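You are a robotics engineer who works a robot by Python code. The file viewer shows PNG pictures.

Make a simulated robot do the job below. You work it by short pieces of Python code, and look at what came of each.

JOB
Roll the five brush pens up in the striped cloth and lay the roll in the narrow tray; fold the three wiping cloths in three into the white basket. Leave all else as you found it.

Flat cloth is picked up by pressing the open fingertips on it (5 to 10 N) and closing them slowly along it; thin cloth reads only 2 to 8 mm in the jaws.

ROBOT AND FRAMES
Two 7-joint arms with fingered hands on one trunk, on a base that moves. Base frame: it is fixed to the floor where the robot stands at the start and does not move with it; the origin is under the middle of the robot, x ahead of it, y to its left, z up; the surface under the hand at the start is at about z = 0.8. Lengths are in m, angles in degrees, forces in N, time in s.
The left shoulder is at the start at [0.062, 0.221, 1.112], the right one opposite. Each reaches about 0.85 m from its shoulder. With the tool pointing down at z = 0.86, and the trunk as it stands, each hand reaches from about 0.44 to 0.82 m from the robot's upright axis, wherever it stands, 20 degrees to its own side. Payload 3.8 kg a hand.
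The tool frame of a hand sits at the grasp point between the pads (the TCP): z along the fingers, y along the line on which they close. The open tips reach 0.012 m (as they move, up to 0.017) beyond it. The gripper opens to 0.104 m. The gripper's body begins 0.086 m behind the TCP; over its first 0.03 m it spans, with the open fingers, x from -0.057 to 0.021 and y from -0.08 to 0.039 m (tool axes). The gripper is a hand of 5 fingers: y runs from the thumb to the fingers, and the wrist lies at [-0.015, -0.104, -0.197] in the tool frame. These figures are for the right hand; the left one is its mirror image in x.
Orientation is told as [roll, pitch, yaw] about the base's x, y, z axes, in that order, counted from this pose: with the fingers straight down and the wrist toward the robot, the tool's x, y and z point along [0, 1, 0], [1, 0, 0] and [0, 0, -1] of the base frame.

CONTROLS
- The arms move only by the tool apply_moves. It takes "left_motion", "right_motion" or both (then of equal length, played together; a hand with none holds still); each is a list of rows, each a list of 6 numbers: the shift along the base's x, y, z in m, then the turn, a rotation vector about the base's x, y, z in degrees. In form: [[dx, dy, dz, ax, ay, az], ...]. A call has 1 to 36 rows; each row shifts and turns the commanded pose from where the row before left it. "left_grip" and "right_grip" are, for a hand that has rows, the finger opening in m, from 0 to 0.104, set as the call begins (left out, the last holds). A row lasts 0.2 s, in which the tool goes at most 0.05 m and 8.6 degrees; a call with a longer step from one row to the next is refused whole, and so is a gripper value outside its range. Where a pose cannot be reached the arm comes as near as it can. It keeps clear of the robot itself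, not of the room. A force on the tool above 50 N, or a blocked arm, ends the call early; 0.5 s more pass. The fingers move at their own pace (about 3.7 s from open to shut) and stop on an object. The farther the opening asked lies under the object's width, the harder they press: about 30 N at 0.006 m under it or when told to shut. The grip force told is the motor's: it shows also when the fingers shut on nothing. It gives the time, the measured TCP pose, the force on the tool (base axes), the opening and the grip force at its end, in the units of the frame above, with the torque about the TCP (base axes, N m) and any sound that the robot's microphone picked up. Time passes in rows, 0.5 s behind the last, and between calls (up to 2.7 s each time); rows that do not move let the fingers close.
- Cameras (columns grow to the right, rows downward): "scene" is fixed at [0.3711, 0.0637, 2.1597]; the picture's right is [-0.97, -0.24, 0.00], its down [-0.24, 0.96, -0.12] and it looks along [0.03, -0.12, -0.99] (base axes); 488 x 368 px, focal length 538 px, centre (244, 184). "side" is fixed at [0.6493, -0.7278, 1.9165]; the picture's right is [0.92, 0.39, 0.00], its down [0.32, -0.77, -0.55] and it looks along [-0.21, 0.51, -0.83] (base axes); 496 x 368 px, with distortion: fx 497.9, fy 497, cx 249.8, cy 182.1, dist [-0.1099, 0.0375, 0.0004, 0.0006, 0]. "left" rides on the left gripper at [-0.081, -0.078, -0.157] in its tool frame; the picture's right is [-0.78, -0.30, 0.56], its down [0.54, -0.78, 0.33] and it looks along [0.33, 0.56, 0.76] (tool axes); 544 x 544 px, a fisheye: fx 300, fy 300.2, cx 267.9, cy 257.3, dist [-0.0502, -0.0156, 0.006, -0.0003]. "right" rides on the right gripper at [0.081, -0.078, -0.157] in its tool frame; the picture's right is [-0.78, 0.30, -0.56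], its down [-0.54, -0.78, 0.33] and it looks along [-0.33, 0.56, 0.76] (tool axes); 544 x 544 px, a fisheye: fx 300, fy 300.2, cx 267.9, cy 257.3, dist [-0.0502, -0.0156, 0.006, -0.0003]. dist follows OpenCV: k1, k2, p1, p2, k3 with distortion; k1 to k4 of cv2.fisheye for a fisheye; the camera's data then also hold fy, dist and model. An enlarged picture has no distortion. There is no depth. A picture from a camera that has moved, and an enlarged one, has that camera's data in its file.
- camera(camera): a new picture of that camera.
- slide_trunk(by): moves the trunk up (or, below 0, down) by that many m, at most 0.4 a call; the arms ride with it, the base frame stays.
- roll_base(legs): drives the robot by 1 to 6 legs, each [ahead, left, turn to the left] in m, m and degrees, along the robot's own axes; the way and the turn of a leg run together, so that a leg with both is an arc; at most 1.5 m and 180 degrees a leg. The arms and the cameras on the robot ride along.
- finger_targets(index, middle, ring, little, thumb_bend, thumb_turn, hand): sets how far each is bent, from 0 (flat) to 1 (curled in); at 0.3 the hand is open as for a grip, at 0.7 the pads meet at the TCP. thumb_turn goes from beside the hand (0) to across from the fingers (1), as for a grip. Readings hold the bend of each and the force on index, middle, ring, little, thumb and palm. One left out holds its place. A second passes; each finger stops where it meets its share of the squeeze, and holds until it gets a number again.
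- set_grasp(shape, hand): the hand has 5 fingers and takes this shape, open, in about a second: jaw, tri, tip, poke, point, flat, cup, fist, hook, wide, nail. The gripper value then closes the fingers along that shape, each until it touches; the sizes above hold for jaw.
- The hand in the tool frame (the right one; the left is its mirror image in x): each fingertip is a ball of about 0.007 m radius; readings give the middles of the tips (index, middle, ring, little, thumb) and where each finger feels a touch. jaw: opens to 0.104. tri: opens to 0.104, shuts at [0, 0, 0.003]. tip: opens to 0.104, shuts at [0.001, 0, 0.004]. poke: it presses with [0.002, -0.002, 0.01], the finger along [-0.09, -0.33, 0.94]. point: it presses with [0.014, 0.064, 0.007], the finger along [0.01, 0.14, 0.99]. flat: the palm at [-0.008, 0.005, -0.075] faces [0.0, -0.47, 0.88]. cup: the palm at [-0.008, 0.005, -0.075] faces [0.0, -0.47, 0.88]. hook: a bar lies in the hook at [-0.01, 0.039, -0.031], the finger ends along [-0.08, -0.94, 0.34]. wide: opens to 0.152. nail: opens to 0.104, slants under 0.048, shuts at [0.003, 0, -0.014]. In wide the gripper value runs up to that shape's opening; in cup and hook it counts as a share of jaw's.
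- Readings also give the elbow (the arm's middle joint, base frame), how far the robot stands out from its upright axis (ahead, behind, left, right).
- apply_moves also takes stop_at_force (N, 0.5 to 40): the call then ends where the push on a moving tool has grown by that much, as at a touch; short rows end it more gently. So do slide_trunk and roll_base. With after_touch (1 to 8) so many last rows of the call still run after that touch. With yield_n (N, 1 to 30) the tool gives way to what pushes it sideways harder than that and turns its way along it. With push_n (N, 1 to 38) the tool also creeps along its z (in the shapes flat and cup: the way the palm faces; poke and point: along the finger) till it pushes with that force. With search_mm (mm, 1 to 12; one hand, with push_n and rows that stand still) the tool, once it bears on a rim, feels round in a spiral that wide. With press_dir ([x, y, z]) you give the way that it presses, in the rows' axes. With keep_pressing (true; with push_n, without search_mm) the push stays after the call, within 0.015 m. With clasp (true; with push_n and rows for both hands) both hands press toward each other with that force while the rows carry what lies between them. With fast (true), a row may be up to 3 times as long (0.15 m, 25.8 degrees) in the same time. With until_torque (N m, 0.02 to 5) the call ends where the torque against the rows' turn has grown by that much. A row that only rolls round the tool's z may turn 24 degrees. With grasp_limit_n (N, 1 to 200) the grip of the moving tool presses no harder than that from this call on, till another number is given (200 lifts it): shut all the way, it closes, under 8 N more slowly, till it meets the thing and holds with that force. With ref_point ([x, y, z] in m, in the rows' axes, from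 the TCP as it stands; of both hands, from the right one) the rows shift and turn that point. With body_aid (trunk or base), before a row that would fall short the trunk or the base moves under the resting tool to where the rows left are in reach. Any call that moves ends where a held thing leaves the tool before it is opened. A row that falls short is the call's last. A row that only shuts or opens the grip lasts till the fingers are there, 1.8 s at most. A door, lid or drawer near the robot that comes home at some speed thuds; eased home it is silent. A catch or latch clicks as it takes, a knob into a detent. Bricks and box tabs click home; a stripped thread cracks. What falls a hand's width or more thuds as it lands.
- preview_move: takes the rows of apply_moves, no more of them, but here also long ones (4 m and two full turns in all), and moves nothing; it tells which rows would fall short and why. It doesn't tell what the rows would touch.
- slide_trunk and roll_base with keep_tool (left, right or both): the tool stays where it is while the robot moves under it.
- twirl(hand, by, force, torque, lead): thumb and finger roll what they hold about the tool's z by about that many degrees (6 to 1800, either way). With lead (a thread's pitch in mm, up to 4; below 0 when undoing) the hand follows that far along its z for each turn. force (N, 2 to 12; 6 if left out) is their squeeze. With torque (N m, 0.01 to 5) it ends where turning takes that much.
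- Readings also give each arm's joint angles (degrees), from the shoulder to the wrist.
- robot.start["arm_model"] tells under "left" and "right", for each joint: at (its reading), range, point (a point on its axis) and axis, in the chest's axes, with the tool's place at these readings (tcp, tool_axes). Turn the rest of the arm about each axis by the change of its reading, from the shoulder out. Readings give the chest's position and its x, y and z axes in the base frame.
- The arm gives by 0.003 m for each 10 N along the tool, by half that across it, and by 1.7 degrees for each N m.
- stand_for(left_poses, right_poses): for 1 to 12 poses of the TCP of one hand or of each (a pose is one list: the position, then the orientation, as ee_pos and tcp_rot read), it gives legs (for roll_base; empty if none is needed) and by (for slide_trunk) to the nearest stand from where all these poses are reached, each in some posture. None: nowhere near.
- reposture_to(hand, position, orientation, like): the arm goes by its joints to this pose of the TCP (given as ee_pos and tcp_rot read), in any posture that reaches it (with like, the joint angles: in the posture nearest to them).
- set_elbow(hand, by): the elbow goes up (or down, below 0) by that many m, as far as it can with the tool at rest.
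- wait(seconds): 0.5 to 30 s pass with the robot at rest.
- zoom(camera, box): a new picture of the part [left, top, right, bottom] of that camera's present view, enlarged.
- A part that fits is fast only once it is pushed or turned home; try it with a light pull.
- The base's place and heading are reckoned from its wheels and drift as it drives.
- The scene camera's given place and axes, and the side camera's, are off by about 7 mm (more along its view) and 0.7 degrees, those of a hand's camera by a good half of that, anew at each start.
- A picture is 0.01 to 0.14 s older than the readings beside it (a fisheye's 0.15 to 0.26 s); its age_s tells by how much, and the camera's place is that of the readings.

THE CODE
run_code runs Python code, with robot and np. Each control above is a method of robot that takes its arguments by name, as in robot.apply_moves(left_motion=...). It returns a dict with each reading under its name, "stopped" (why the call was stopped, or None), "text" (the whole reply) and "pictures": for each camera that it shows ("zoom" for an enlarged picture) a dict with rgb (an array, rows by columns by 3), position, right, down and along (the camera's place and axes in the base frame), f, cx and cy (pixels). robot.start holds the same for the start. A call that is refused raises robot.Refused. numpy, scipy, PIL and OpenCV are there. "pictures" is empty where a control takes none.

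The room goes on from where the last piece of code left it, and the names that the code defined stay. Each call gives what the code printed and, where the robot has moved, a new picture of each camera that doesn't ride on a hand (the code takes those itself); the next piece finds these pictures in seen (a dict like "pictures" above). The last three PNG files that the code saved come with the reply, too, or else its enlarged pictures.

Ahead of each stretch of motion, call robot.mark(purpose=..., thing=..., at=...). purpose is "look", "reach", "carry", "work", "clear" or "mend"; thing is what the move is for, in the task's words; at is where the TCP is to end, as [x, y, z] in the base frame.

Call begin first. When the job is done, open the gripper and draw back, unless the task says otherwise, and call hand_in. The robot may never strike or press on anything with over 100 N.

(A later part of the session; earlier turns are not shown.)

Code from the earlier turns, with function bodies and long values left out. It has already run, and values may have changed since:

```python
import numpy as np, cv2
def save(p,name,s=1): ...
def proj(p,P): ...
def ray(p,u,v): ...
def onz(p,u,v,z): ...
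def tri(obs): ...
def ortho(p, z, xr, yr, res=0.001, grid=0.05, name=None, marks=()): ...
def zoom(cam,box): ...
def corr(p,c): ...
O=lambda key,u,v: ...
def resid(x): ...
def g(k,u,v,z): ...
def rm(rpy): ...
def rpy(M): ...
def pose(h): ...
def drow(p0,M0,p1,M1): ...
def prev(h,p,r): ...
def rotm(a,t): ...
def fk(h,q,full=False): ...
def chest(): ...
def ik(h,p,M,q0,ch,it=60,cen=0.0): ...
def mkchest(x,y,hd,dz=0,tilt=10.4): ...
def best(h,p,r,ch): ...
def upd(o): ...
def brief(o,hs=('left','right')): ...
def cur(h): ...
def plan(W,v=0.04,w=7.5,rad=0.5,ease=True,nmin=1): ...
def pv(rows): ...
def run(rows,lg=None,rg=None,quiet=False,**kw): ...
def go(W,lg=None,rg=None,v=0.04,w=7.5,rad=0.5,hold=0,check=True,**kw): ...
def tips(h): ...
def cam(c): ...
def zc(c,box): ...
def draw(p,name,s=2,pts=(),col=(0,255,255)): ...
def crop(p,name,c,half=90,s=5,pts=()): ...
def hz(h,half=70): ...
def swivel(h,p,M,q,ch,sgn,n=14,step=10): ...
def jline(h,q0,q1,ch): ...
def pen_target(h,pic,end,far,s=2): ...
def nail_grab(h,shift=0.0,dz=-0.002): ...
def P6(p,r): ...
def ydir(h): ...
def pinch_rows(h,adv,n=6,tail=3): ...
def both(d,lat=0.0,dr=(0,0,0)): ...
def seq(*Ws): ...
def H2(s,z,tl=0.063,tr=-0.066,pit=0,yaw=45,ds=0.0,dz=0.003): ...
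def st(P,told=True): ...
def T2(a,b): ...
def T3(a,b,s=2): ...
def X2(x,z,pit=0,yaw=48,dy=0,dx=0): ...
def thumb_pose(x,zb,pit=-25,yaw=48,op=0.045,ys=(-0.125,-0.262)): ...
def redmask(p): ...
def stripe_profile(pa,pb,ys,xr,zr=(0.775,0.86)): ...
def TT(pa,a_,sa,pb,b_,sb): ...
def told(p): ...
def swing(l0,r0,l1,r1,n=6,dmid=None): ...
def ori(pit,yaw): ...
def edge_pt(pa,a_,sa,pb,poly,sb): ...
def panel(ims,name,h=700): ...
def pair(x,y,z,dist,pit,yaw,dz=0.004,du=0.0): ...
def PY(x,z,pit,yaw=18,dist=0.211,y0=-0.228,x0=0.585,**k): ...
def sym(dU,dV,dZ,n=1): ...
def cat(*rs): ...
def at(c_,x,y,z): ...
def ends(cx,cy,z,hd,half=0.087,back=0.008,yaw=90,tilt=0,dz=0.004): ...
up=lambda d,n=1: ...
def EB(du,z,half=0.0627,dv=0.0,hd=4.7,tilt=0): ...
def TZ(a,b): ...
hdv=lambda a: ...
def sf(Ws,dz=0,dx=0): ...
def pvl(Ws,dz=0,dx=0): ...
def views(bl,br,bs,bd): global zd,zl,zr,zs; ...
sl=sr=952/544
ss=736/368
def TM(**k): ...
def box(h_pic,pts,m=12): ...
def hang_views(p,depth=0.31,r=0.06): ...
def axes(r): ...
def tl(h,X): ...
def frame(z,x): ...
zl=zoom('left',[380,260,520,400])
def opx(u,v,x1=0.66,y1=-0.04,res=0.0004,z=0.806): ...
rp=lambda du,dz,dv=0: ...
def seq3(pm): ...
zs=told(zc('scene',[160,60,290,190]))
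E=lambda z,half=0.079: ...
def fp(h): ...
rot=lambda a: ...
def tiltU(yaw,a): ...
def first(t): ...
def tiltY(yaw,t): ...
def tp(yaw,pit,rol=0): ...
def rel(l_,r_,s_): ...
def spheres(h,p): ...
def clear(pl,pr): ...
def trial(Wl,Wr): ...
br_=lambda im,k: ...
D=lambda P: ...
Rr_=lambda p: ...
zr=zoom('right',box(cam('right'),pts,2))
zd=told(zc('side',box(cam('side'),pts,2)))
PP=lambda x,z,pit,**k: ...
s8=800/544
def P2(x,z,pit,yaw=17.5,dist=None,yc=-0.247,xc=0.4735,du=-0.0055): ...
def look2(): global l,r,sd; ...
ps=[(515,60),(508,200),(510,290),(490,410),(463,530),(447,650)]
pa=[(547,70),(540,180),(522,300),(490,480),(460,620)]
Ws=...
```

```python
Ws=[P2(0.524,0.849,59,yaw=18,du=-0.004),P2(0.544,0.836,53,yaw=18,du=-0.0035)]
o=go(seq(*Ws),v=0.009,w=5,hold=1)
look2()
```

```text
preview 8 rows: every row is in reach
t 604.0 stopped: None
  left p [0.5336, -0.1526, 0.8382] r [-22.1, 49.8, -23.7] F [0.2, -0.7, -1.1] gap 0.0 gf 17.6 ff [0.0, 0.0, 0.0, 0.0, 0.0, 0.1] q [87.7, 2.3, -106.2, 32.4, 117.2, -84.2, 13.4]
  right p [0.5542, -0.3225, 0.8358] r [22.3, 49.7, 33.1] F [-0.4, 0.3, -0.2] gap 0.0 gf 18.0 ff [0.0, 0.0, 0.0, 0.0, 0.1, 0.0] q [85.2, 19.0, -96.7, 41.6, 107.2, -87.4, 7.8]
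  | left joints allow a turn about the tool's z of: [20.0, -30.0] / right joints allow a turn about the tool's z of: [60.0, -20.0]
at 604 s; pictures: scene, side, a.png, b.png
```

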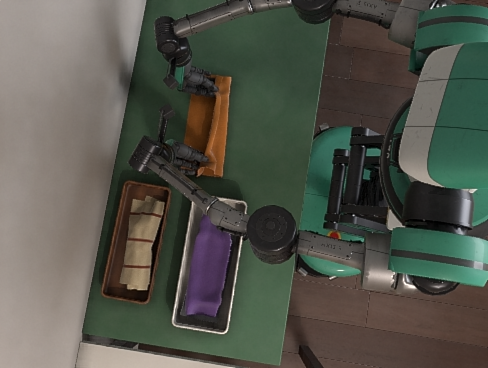

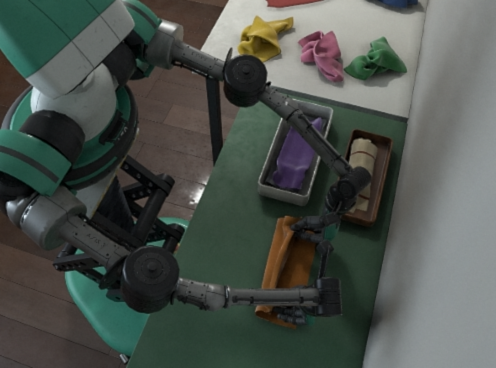

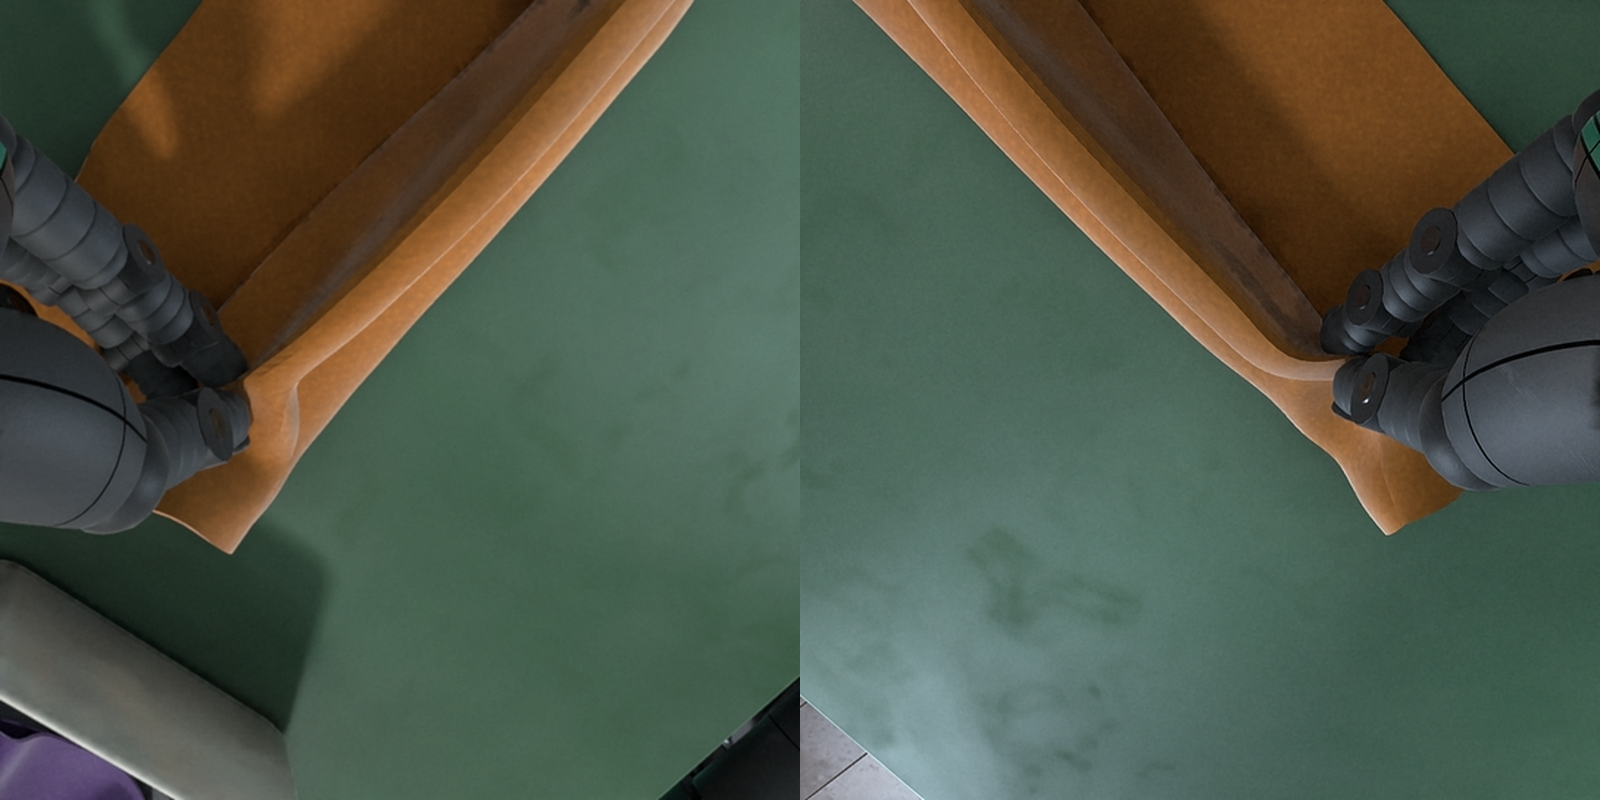

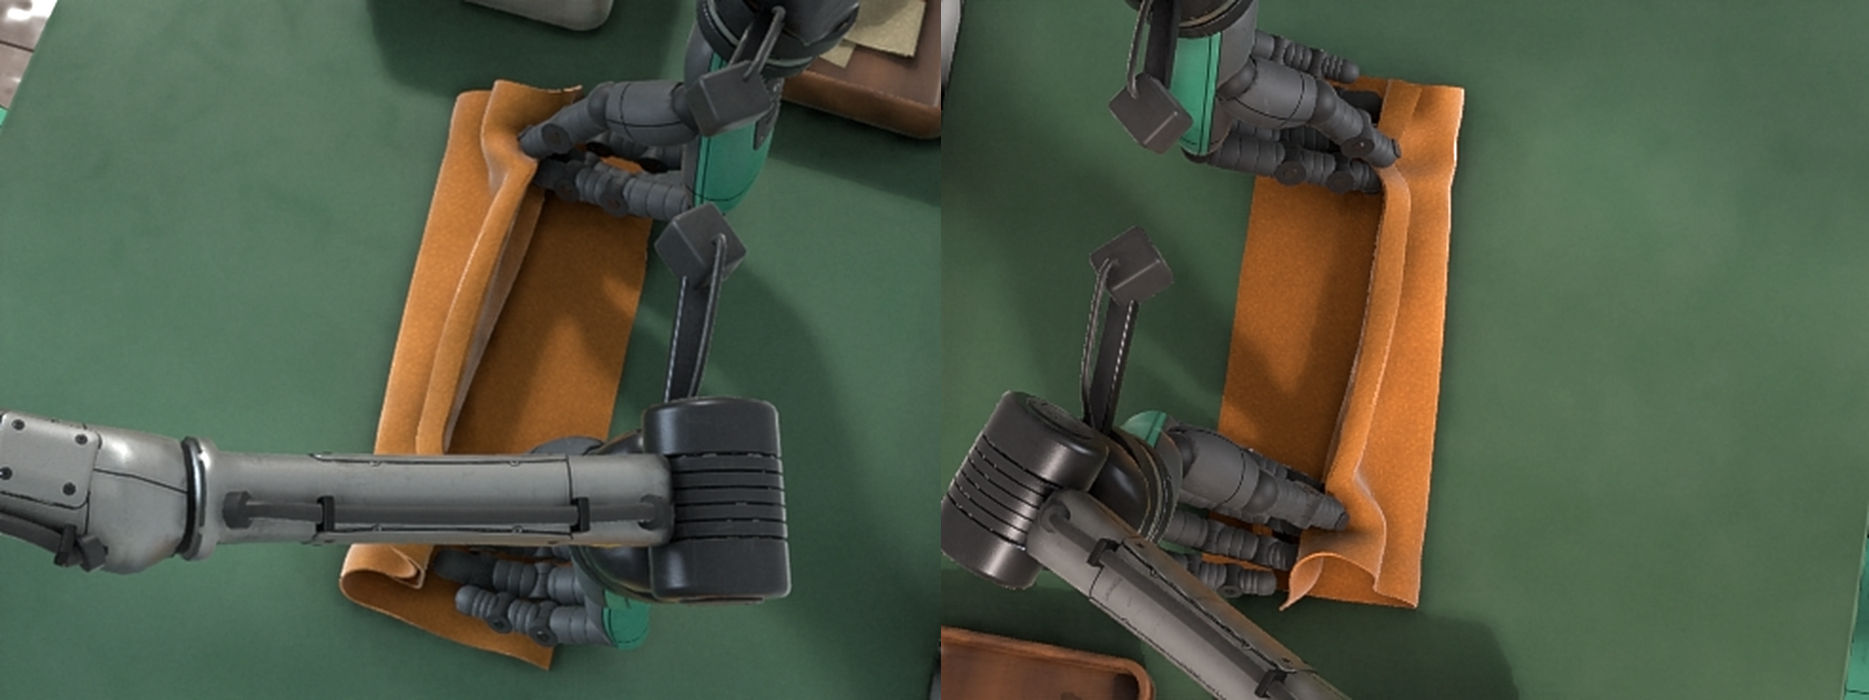

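```python
pm=[np.array([0.535,-0.235,0.825])+[a,b,c_] for a in (-0.035,0.035) for b in (-0.075,0.075) for c_ in (-0.025,0.025)]
views(box(cam('left'),pm,1),box(cam('right'),pm,1),box(cam('scene'),pm,1),box(cam('side'),pm,1))
panel([br_(zl,1.7),br_(zr,1.7)],'a.png',952); panel([br_(zs,1.4),br_(zd,1.4)],'b.png',736)
pl_=[np.array([0.52,-0.125,0.825])+[a,b,c_] for a in (-0.04,0.04) for b in (-0.03,0.035) for c_ in (-0.02,0.02)]
a1=told(zc('scene',box(cam('scene'),pl_,1))); a2=told(zc('side',box(cam('side'),pl_,1))); panel([br_(a1,1.4),br_(a2,1.4)],'c.png',736)
```

```text
at 604 s; pictures: a.png, b.png, c.png
```

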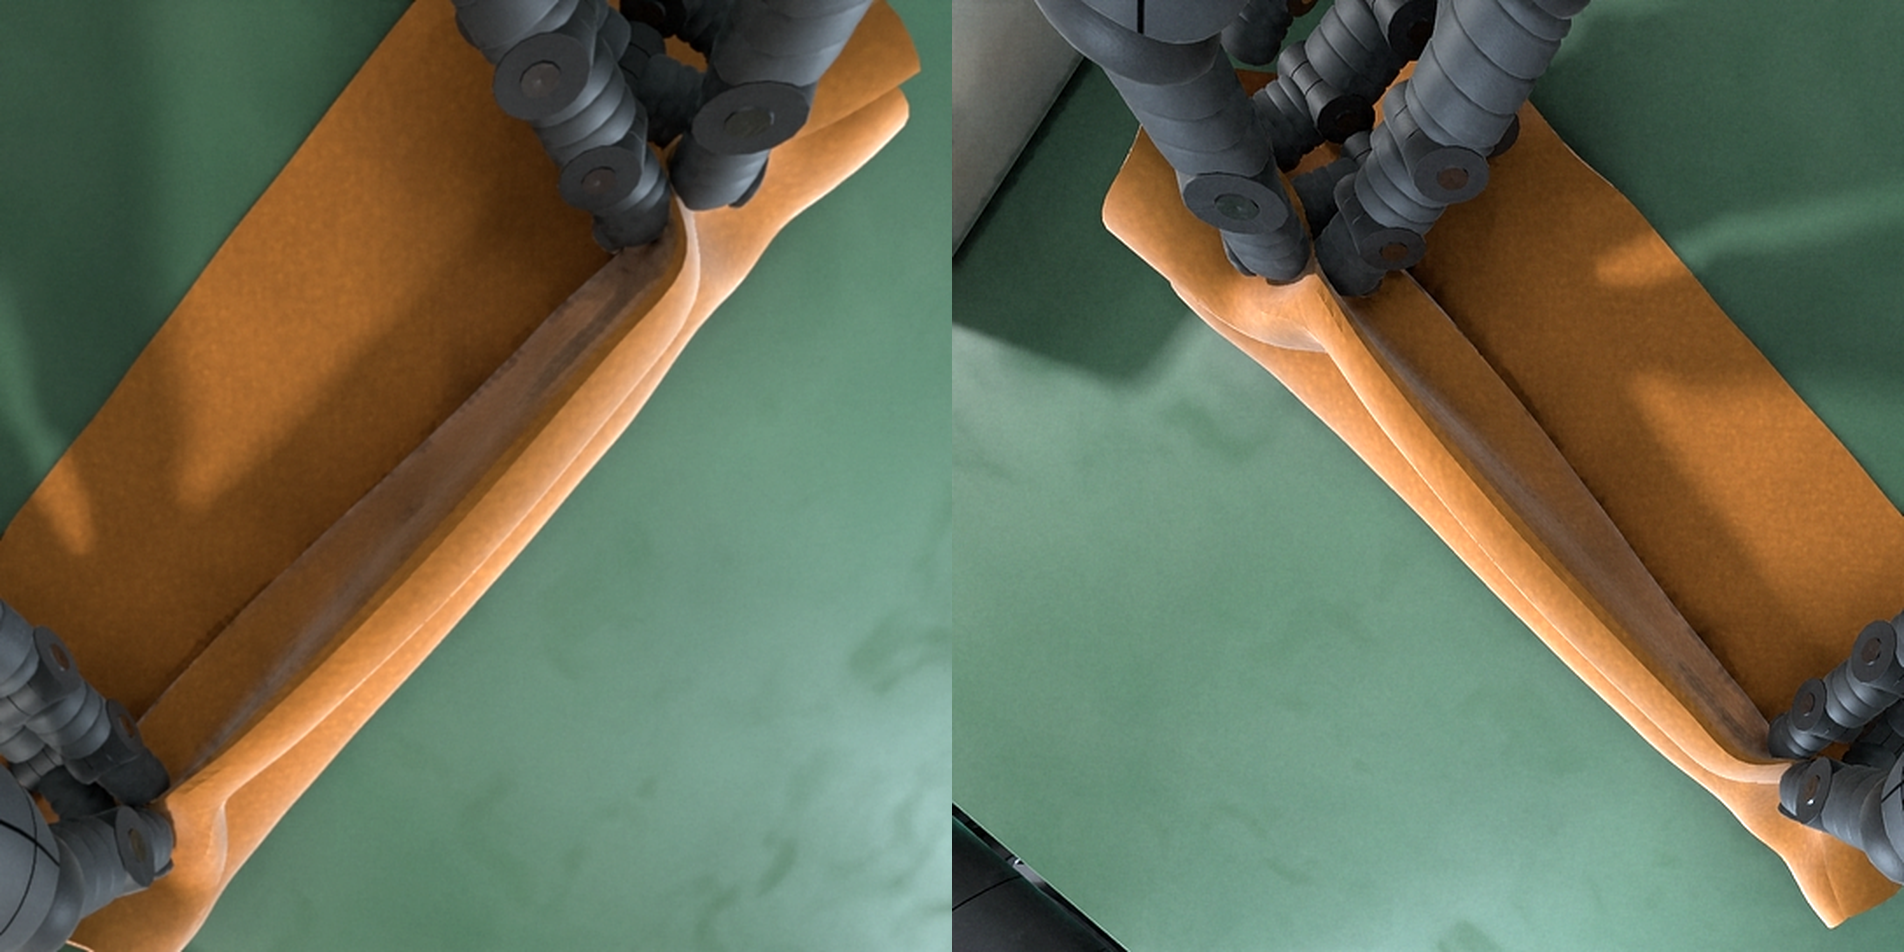

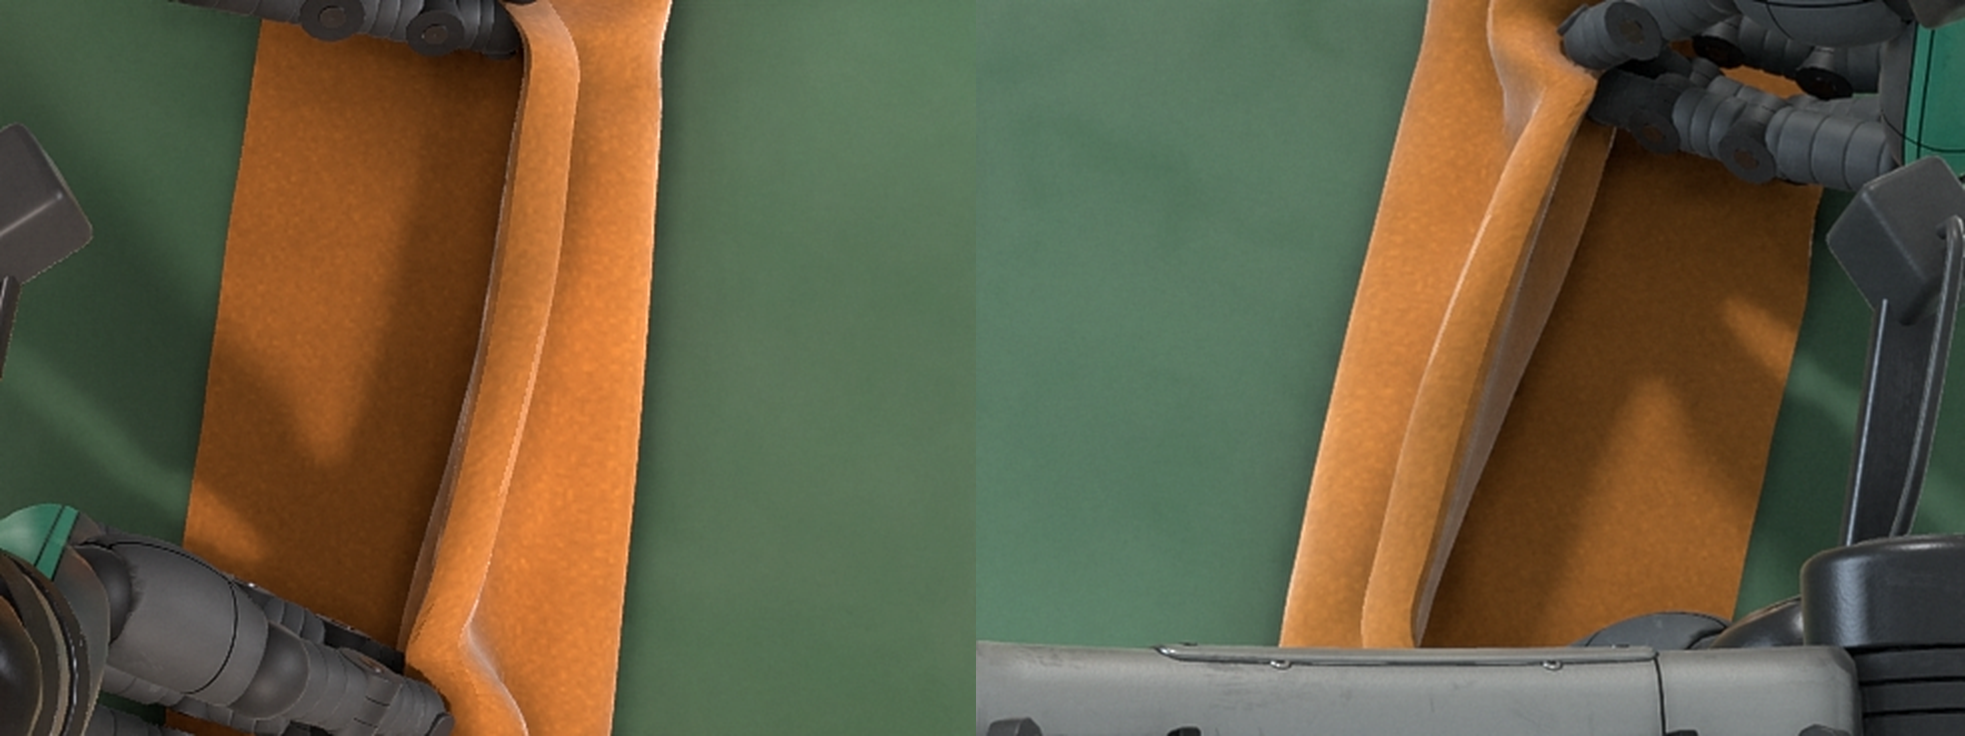

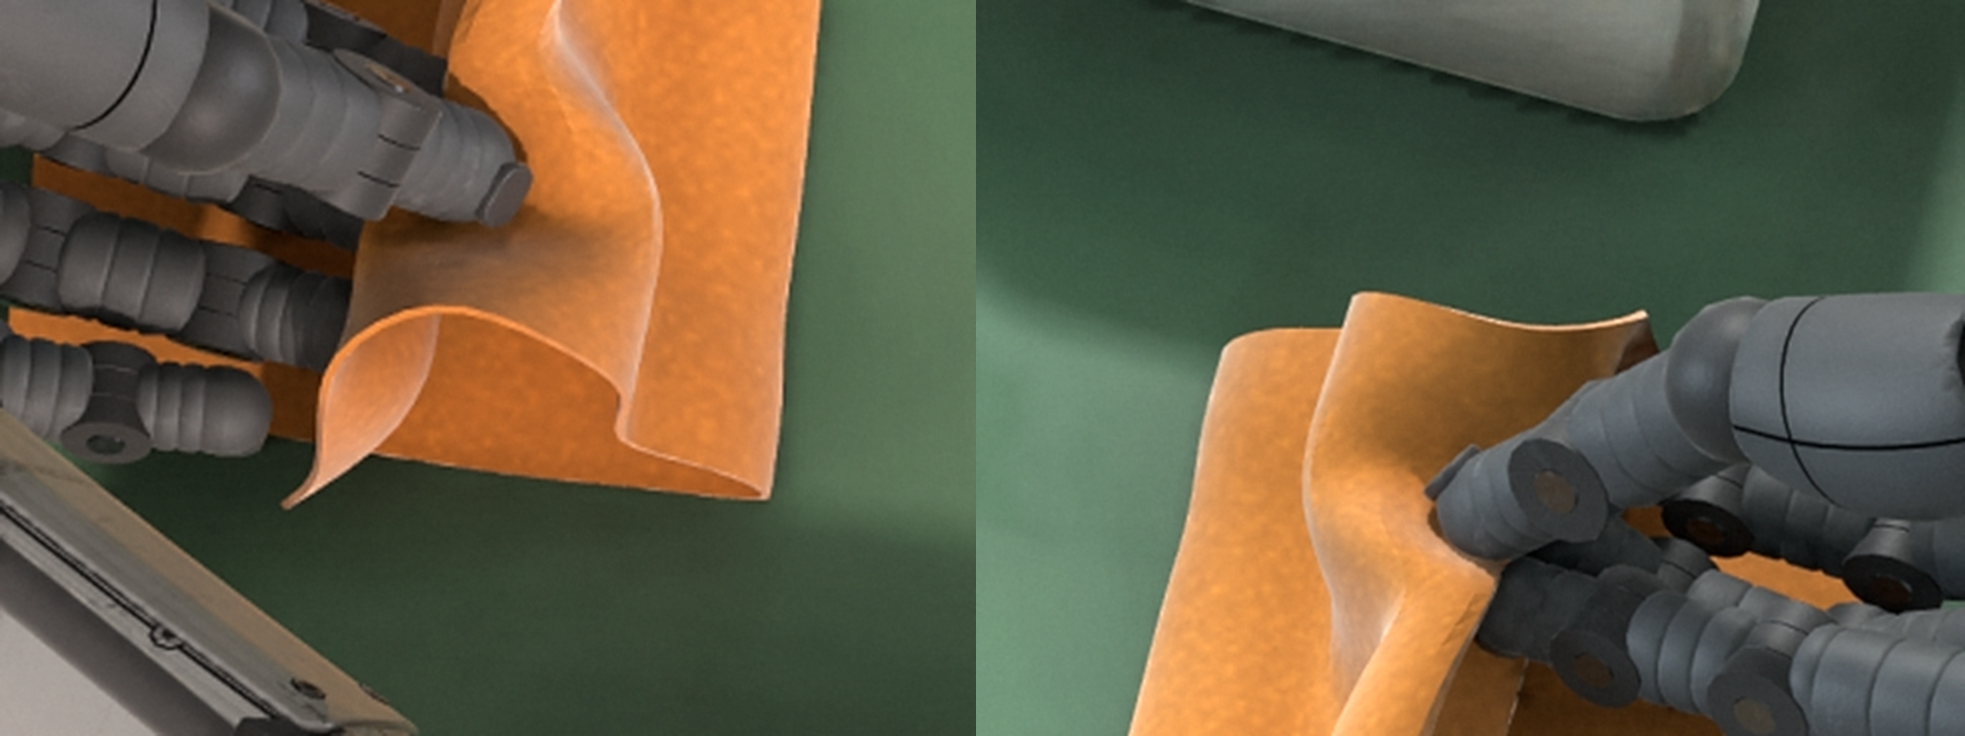

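```python
cl=cur('left'); T=tips('left'); print(T.round(4))
def at_index(X,R_,g): return np.r_[np.array(X)-rm(R_)@np.array([-0.006,0.007+g/2,0.004]),R_]
I0=T[0]
R1=ori(40,-15); R2=ori(10,-10)
W={'left':[at_index(I0+[0.003,0,0.002],ori(50,-17),0.012),at_index(I0+[0.005,0,0.006],R1,0.03),at_index(I0+[0.003,0.002,0.009],R2,0.04)]}
print([w.round(3) for w in W['left']])
rows,P=plan(W,0.006,6.5); print(len(rows['left']),min(clear(a,cur('right')) for a in P['left']))
robot.mark(purpose='mend',thing='orange wiping cloth',at=[float(v) for v in W['left'][-1][:3]])
assert pv(rows)
o=run(rows,lg=0.04); print(tips('left').round(4))
l=zoom('left',[200,200,400,400]); r=zoom('right',box(cam('right'),pl_,2)); panel([br_(l,1.3),br_(r,1.5)],'a.png',800)
pl_=[np.array([0.52,-0.15,0.825])+[a,b,c_] for a in (-0.045,0.05) for b in (-0.06,0.055) for c_ in (-0.02,0.02)]
a1=told(zc('scene',box(cam('scene'),pl_,1))); a2=told(zc('side',box(cam('side'),pl_,1))); panel([br_(a1,1.4),br_(a2,1.4)],'c.png',736)
```

```text
[[ 0.5326 -0.1571  0.8346]
 [ 0.5341 -0.1436  0.8301]
 [ 0.5362 -0.1255  0.8323]
 [ 0.5482 -0.111   0.8342]
 [ 0.5249 -0.1497  0.8433]]
[array([  0.531,  -0.148,   0.847, -19.21 ,  47.102, -20.837]), array([  0.524,  -0.147,   0.856, -12.253,  38.381, -14.679]), array([ 0.51 , -0.147,  0.852, -1.754,  9.847, -5.551])]
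10 0.008012776174253094
preview 10 rows: every row is in reach
t 606.3 stopped: None
  left p [0.5107, -0.1464, 0.8516] r [-1.8, 9.6, -6.0] F [0.2, 0.5, -1.1] gap 0.0402 gf 0.1 ff [0.0, 0.1, 0.0, 0.0, 0.0, 0.1] q [112.5, 25.5, -126.5, 103.6, 67.0, -47.5, 80.4]
  | left joints allow a turn about the tool's z of: [30.0, -140.0]
[[ 0.5352 -0.1543  0.843 ]
 [ 0.5376 -0.1385  0.8434]
 [ 0.5404 -0.1214  0.846 ]
 [ 0.5456 -0.107   0.8577]
 [ 0.4828 -0.1435  0.8535]]
at 606 s; pictures: scene, side, a.png, c.png
```

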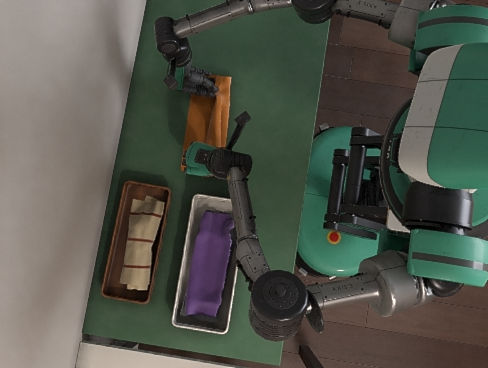

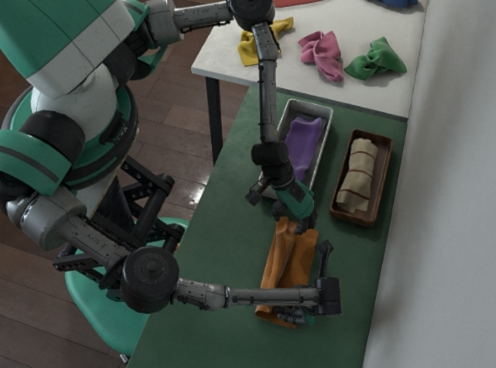

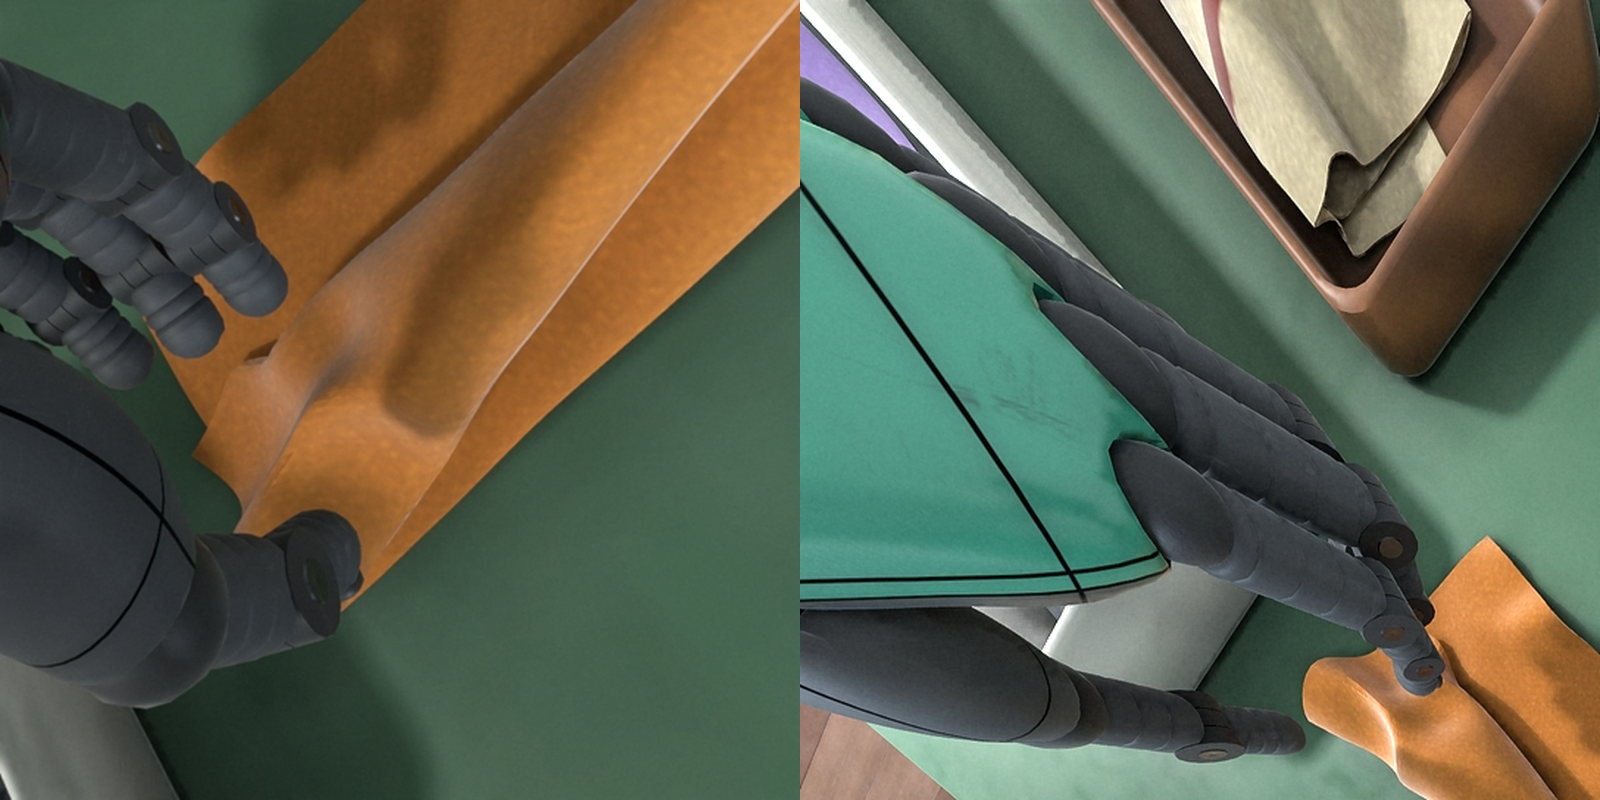

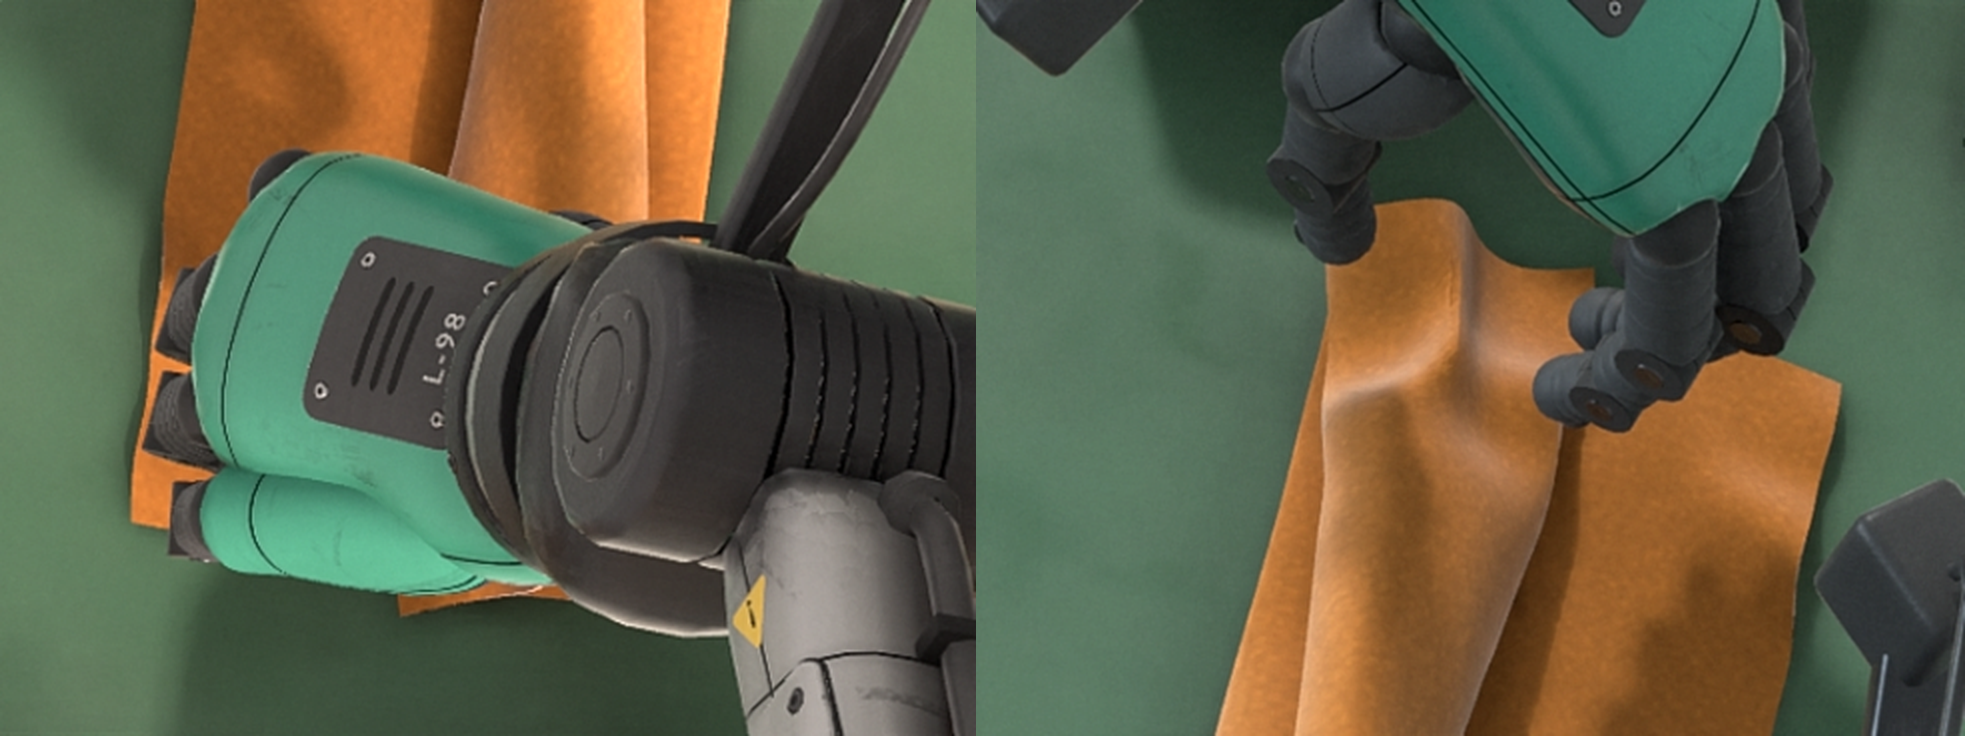

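```python
s3=736/368
pa=[(x-976,y) for x,y in [(1296,736),(1310,600),(1322,480),(1322,410),(1326,330),(1328,270)]]
for p in [(700,125),(600,245),(500,375),(445,455),(390,545)]:
    X,e,q=edge_pt(l,p,s8,a2,pa,s3); print('apex l+d',X.round(4),round(e,4),(q+[976,0]).round())
ps=[(642,0),(646,100),(648,215)]
for p in [(700,125),(600,245),(540,322)]:
    X,e,q=edge_pt(l,p,s8,a1,ps,s3); print('apex l+s',X.round(4),round(e,4),q.round())
print('flap corner',TT(l,(192,456),s8,a1,(400,615),s3),TT(l,(192,456),s8,a2,(1594-976,268),s3))
print('kink',TT(l,(445,455),s8,r,(1396-800,772),s8),TT(r,(1396-800,772),s8,a2,(1322-976,410),s3))
print('pleat ridge',TT(l,(305,410),s8,a2,(1460-976,350),s3))
print('index seen',TT(l,(255,285),s8,a2,(1560-976,388),s3),'thumb',TT(l,(322,548),s8,a2,(1340-976,232),s3),tips('left')[[0,4]].round(4))
```

```text
apex l+d [ 0.5101 -0.2369  0.8364] 0.0 [1298.  717.]
apex l+d [ 0.5029 -0.211   0.8368] 0.0001 [1311.  592.]
apex l+d [ 0.4945 -0.1826  0.8355] 0.0 [1322.  461.]
apex l+d [ 0.4883 -0.1655  0.8346] 0.0001 [1323.  382.]
apex l+d [ 0.4815 -0.1446  0.8276] 0.0001 [1327.  303.]
apex l+s [ 0.5126 -0.2337  0.8173] 0.0061 [642.   0.]
apex l+s [ 0.5038 -0.2108  0.8337] 0.0 [645.  72.]
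apex l+s [ 0.4991 -0.1937  0.8319] 0.0 [647. 163.]
flap corner (array([ 0.528 , -0.1002,  0.8007]), 0.0011) (array([ 0.5268, -0.1042,  0.8073]), 0.0002)
kink (array([ 0.4916, -0.1608,  0.8176]), 0.0) (array([ 0.4867, -0.1577,  0.8098]), 0.001)
pleat ridge (array([ 0.5111, -0.1461,  0.8331]), 0.001)
index seen (array([ 0.5339, -0.1544,  0.8468]), 0.0004) thumb (array([ 0.4827, -0.1452,  0.8587]), 0.0) [[ 0.5352 -0.1543  0.843 ]
 [ 0.4828 -0.1435  0.8535]]
at 606 s; pictures: none, as the robot has not moved
```

```python
R3=ori(0,-17)
W={'left':[np.r_[0.494,-0.166,0.853,R3],np.r_[0.492,-0.168,0.8265,R3]]}
o=go(W,lg=0.034,v=0.012); print(tips('left').round(4))
l=zoom('left',[200,220,380,400]); a2=told(zc('side',box(cam('side'),pl_,1))); panel([br_(l,1.3),br_(a2,1.4)],'a.png',800)
r=zoom('right',box(cam('right'),[np.array([0.495,-0.17,0.825])+[a,b,c_] for a in (-0.04,0.04) for b in (-0.03,0.03) for c_ in (-0.02,0.02)],1)); panel([br_(r,1.5)],'b.png',800)
```

```text
preview 6 rows: every row is in reach
t 608.0 stopped: None
  left p [0.4918, -0.168, 0.8267] r [-0.2, 0.0, -12.0] F [-0.2, 0.6, -1.1] gap 0.0335 gf 0.0 ff [0.0, 0.1, 0.0, 0.1, 0.0, 0.1] q [106.2, 26.4, -125.8, 110.8, 41.7, -50.2, 93.5]
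  | left joints allow a turn about the tool's z of: [40.0, -120.0]
[[ 0.5142 -0.1796  0.8229]
 [ 0.5173 -0.163   0.823 ]
 [ 0.5228 -0.1459  0.827 ]
 [ 0.5271 -0.1313  0.8383]
 [ 0.4675 -0.1632  0.8238]]
at 608 s; pictures: scene, side, a.png, b.png
```

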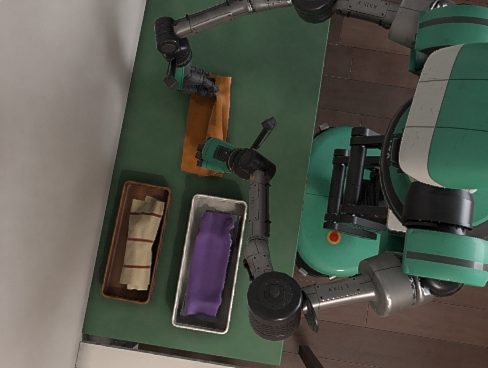

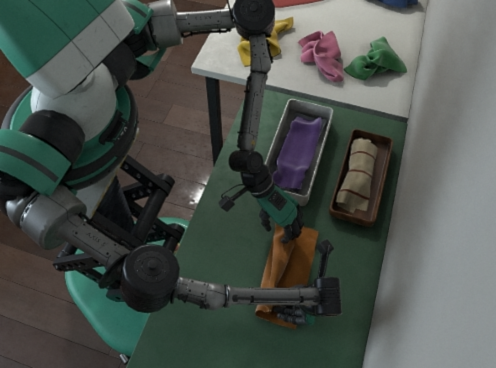

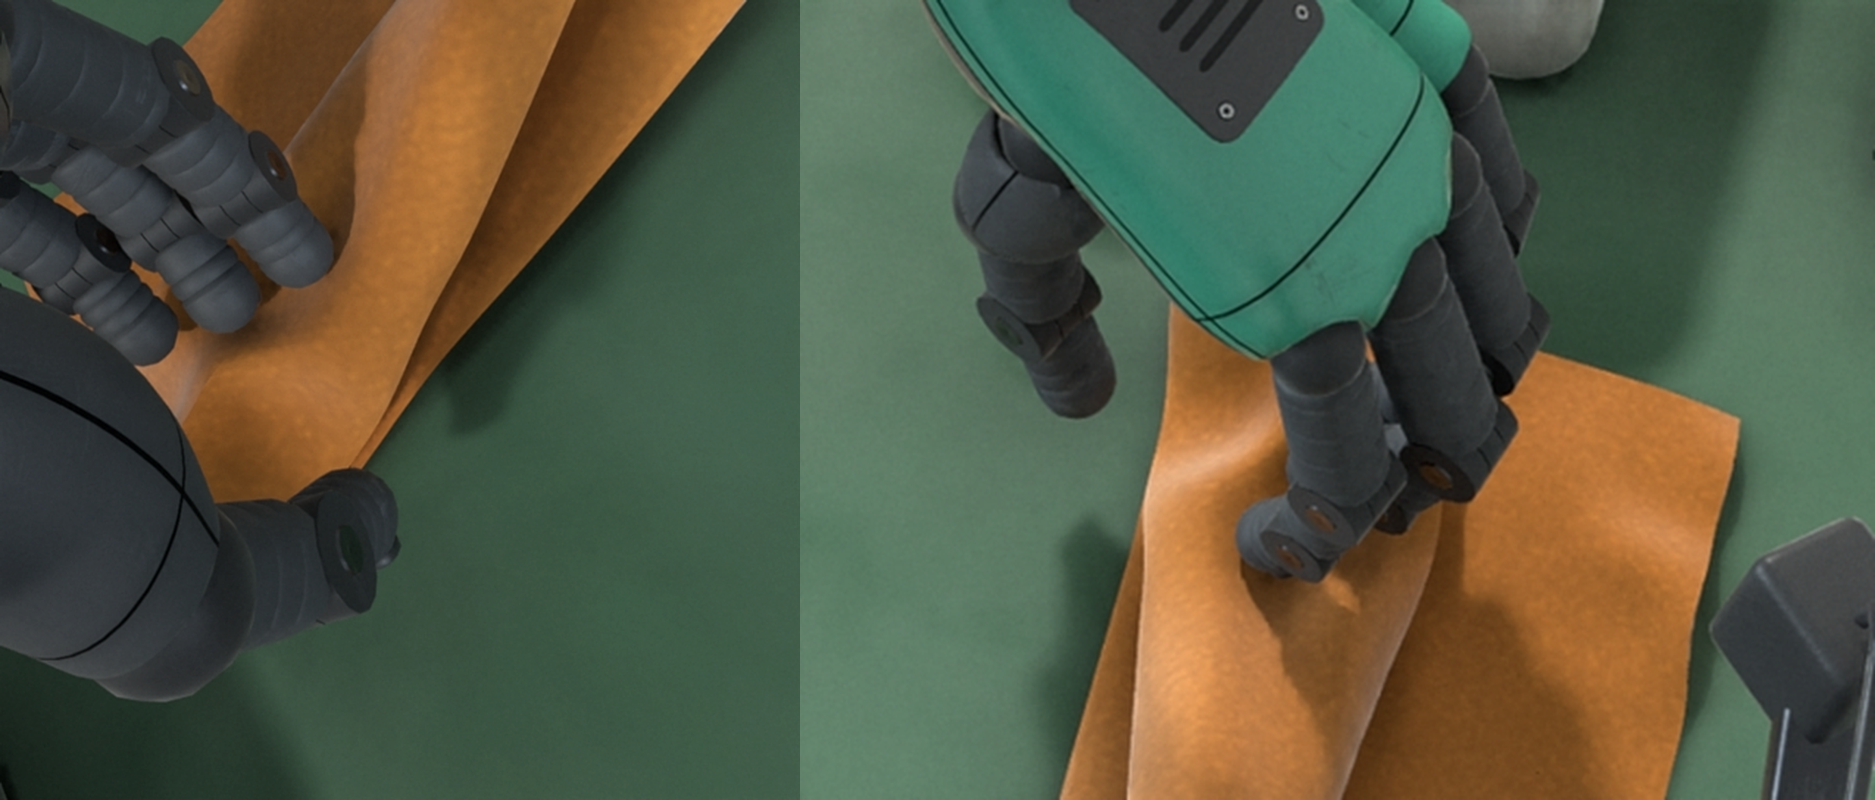

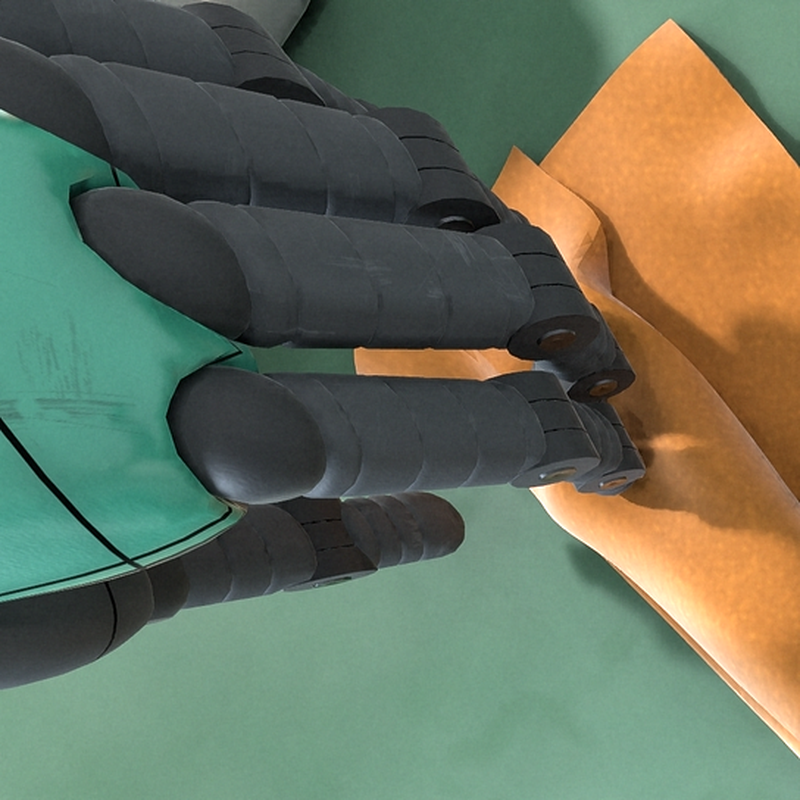

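```python
s2=800/368
pa=[(x-800,y) for x,y in [(1128,800),(1136,680),(1143,520),(1155,460),(1168,400),(1171,310)]]
for p in [(540,70),(470,240),(420,340),(385,415),(355,463)]:
    X,e,q=edge_pt(l,p,s8,a2,pa,s2); print('apex l+d',X.round(4),round(e,4),(q+[800,0]).round())
print('index',TT(l,(292,247),s8,a2,(1272-800,538),s2),'thumb',TT(l,(352,512),s8,a2,(1078-800,380),s2),tips('left')[[0,4]].round(4))
pb=[(x-800,y) for x,y in [(1060,800),(1100,660),(1142,525)]]
for p in [(700,52),(560,220),(430,375)]:
    X,e,q=edge_pt(l,p,s8,a2,pb,s2); print('loop',X.round(4),round(e,4),(q+[800,0]).round())
```

```text
apex l+d [ 0.5041 -0.2288  0.8244] 0.0001 [1131.  759.]
apex l+d [ 0.4951 -0.2009  0.8149] 0.0001 [1138.  636.]
apex l+d [ 0.4892 -0.183   0.8115] 0.0002 [1142.  553.]
apex l+d [ 0.4852 -0.1689  0.8073] 0.0001 [1148.  493.]
apex l+d [ 0.4832 -0.1587  0.8053] 0.0 [1157.  450.]
index (array([ 0.5121, -0.1773,  0.825 ]), 0.0003) thumb (array([ 0.4674, -0.1624,  0.8271]), 0.0004) [[ 0.5142 -0.1796  0.8229]
 [ 0.4675 -0.1632  0.8238]]
loop [ 0.4922 -0.2442  0.8215] 0.0047 [1060.  800.]
loop [ 0.4906 -0.2138  0.8075] 0.0001 [1088.  703.]
loop [ 0.4865 -0.1787  0.8049] 0.0002 [1136.  544.]
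at 608 s; pictures: none, as the robot has not moved
```

```python
pr_=[(360,385),(450,440),(535,492),(560,525),(600,552),(700,645),(799,757)]
for p in [(540,70),(470,240),(420,340),(385,415),(355,463)]:
    X,e,q=edge_pt(l,p,s8,r,pr_,s8); print('apex l+r',X.round(4),round(e,4),q.round())
print('thumb',TT(l,(352,512),s8,r,(435,525),s8))
print(l['position'],r['position'])
```

```text
apex l+r [ 0.506  -0.2283  0.8217] 0.0003 [720. 668.]
apex l+r [ 0.497  -0.2002  0.8118] 0.0002 [641. 590.]
apex l+r [ 0.4912 -0.1818  0.808 ] 0.0 [586. 543.]
apex l+r [ 0.4867 -0.1678  0.8044] 0.0 [546. 507.]
apex l+r [ 0.4841 -0.1579  0.8035] 0.0 [514. 479.]
thumb (array([ 0.4702, -0.1607,  0.8198]), 0.0008)
[ 0.3991 -0.2305  0.9837] [ 0.615  -0.263   1.0091]
at 608 s; pictures: none, as the robot has not moved
```

```python
Rr2=P2(0.505,0.885,50,yaw=18)['right']
W={'right':[Rr2],'left':[np.r_[0.485,-0.172,0.868,R3]]}
rows,P=plan(W,0.012,5); print(min(clear(a,b) for a,b in zip(P['left'],P['right'])))
o=go(W,v=0.012,hold=2)
pm=[np.array([0.495,-0.19,0.835])+[a,b,c_] for a in (-0.04,0.04) for b in (-0.07,0.08) for c_ in (-0.03,0.035)]
views(box(cam('left'),pm,1),box(cam('right'),pm,1),box(cam('scene'),pm,1),box(cam('side'),pm,1))
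panel([br_(zl,1.4),br_(zr,1.5)],'a.png',952); panel([br_(zs,1.4),br_(zd,1.4)],'b.png',736)
```

```text
0.10763516415667182
preview 9 rows: every row is in reach
t 610.1 stopped: None
  right p [0.5171, -0.3271, 0.8846] r [20.7, 46.6, 31.7] F [0.0, -0.5, -0.1] gap 0.0 gf 17.7 ff [0.1, 0.0, 0.1, 0.0, 0.1, 0.1] q [91.4, 34.2, -97.1, 70.1, 106.9, -84.4, 20.7]
  left p [0.4846, -0.1711, 0.868] r [0.3, 0.3, -12.4] F [0.2, 0.6, -1.1] gap 0.0335 gf 0.0 ff [0.0, 0.0, 0.0, 0.0, 0.1, 0.0] q [111.1, 28.2, -123.3, 115.1, 48.0, -53.0, 89.9]
  | left joints allow a turn about the tool's z of: [40.0, -120.0] / right joints allow a turn about the tool's z of: [90.0, -60.0]
at 610 s; pictures: scene, side, a.png, b.png
```

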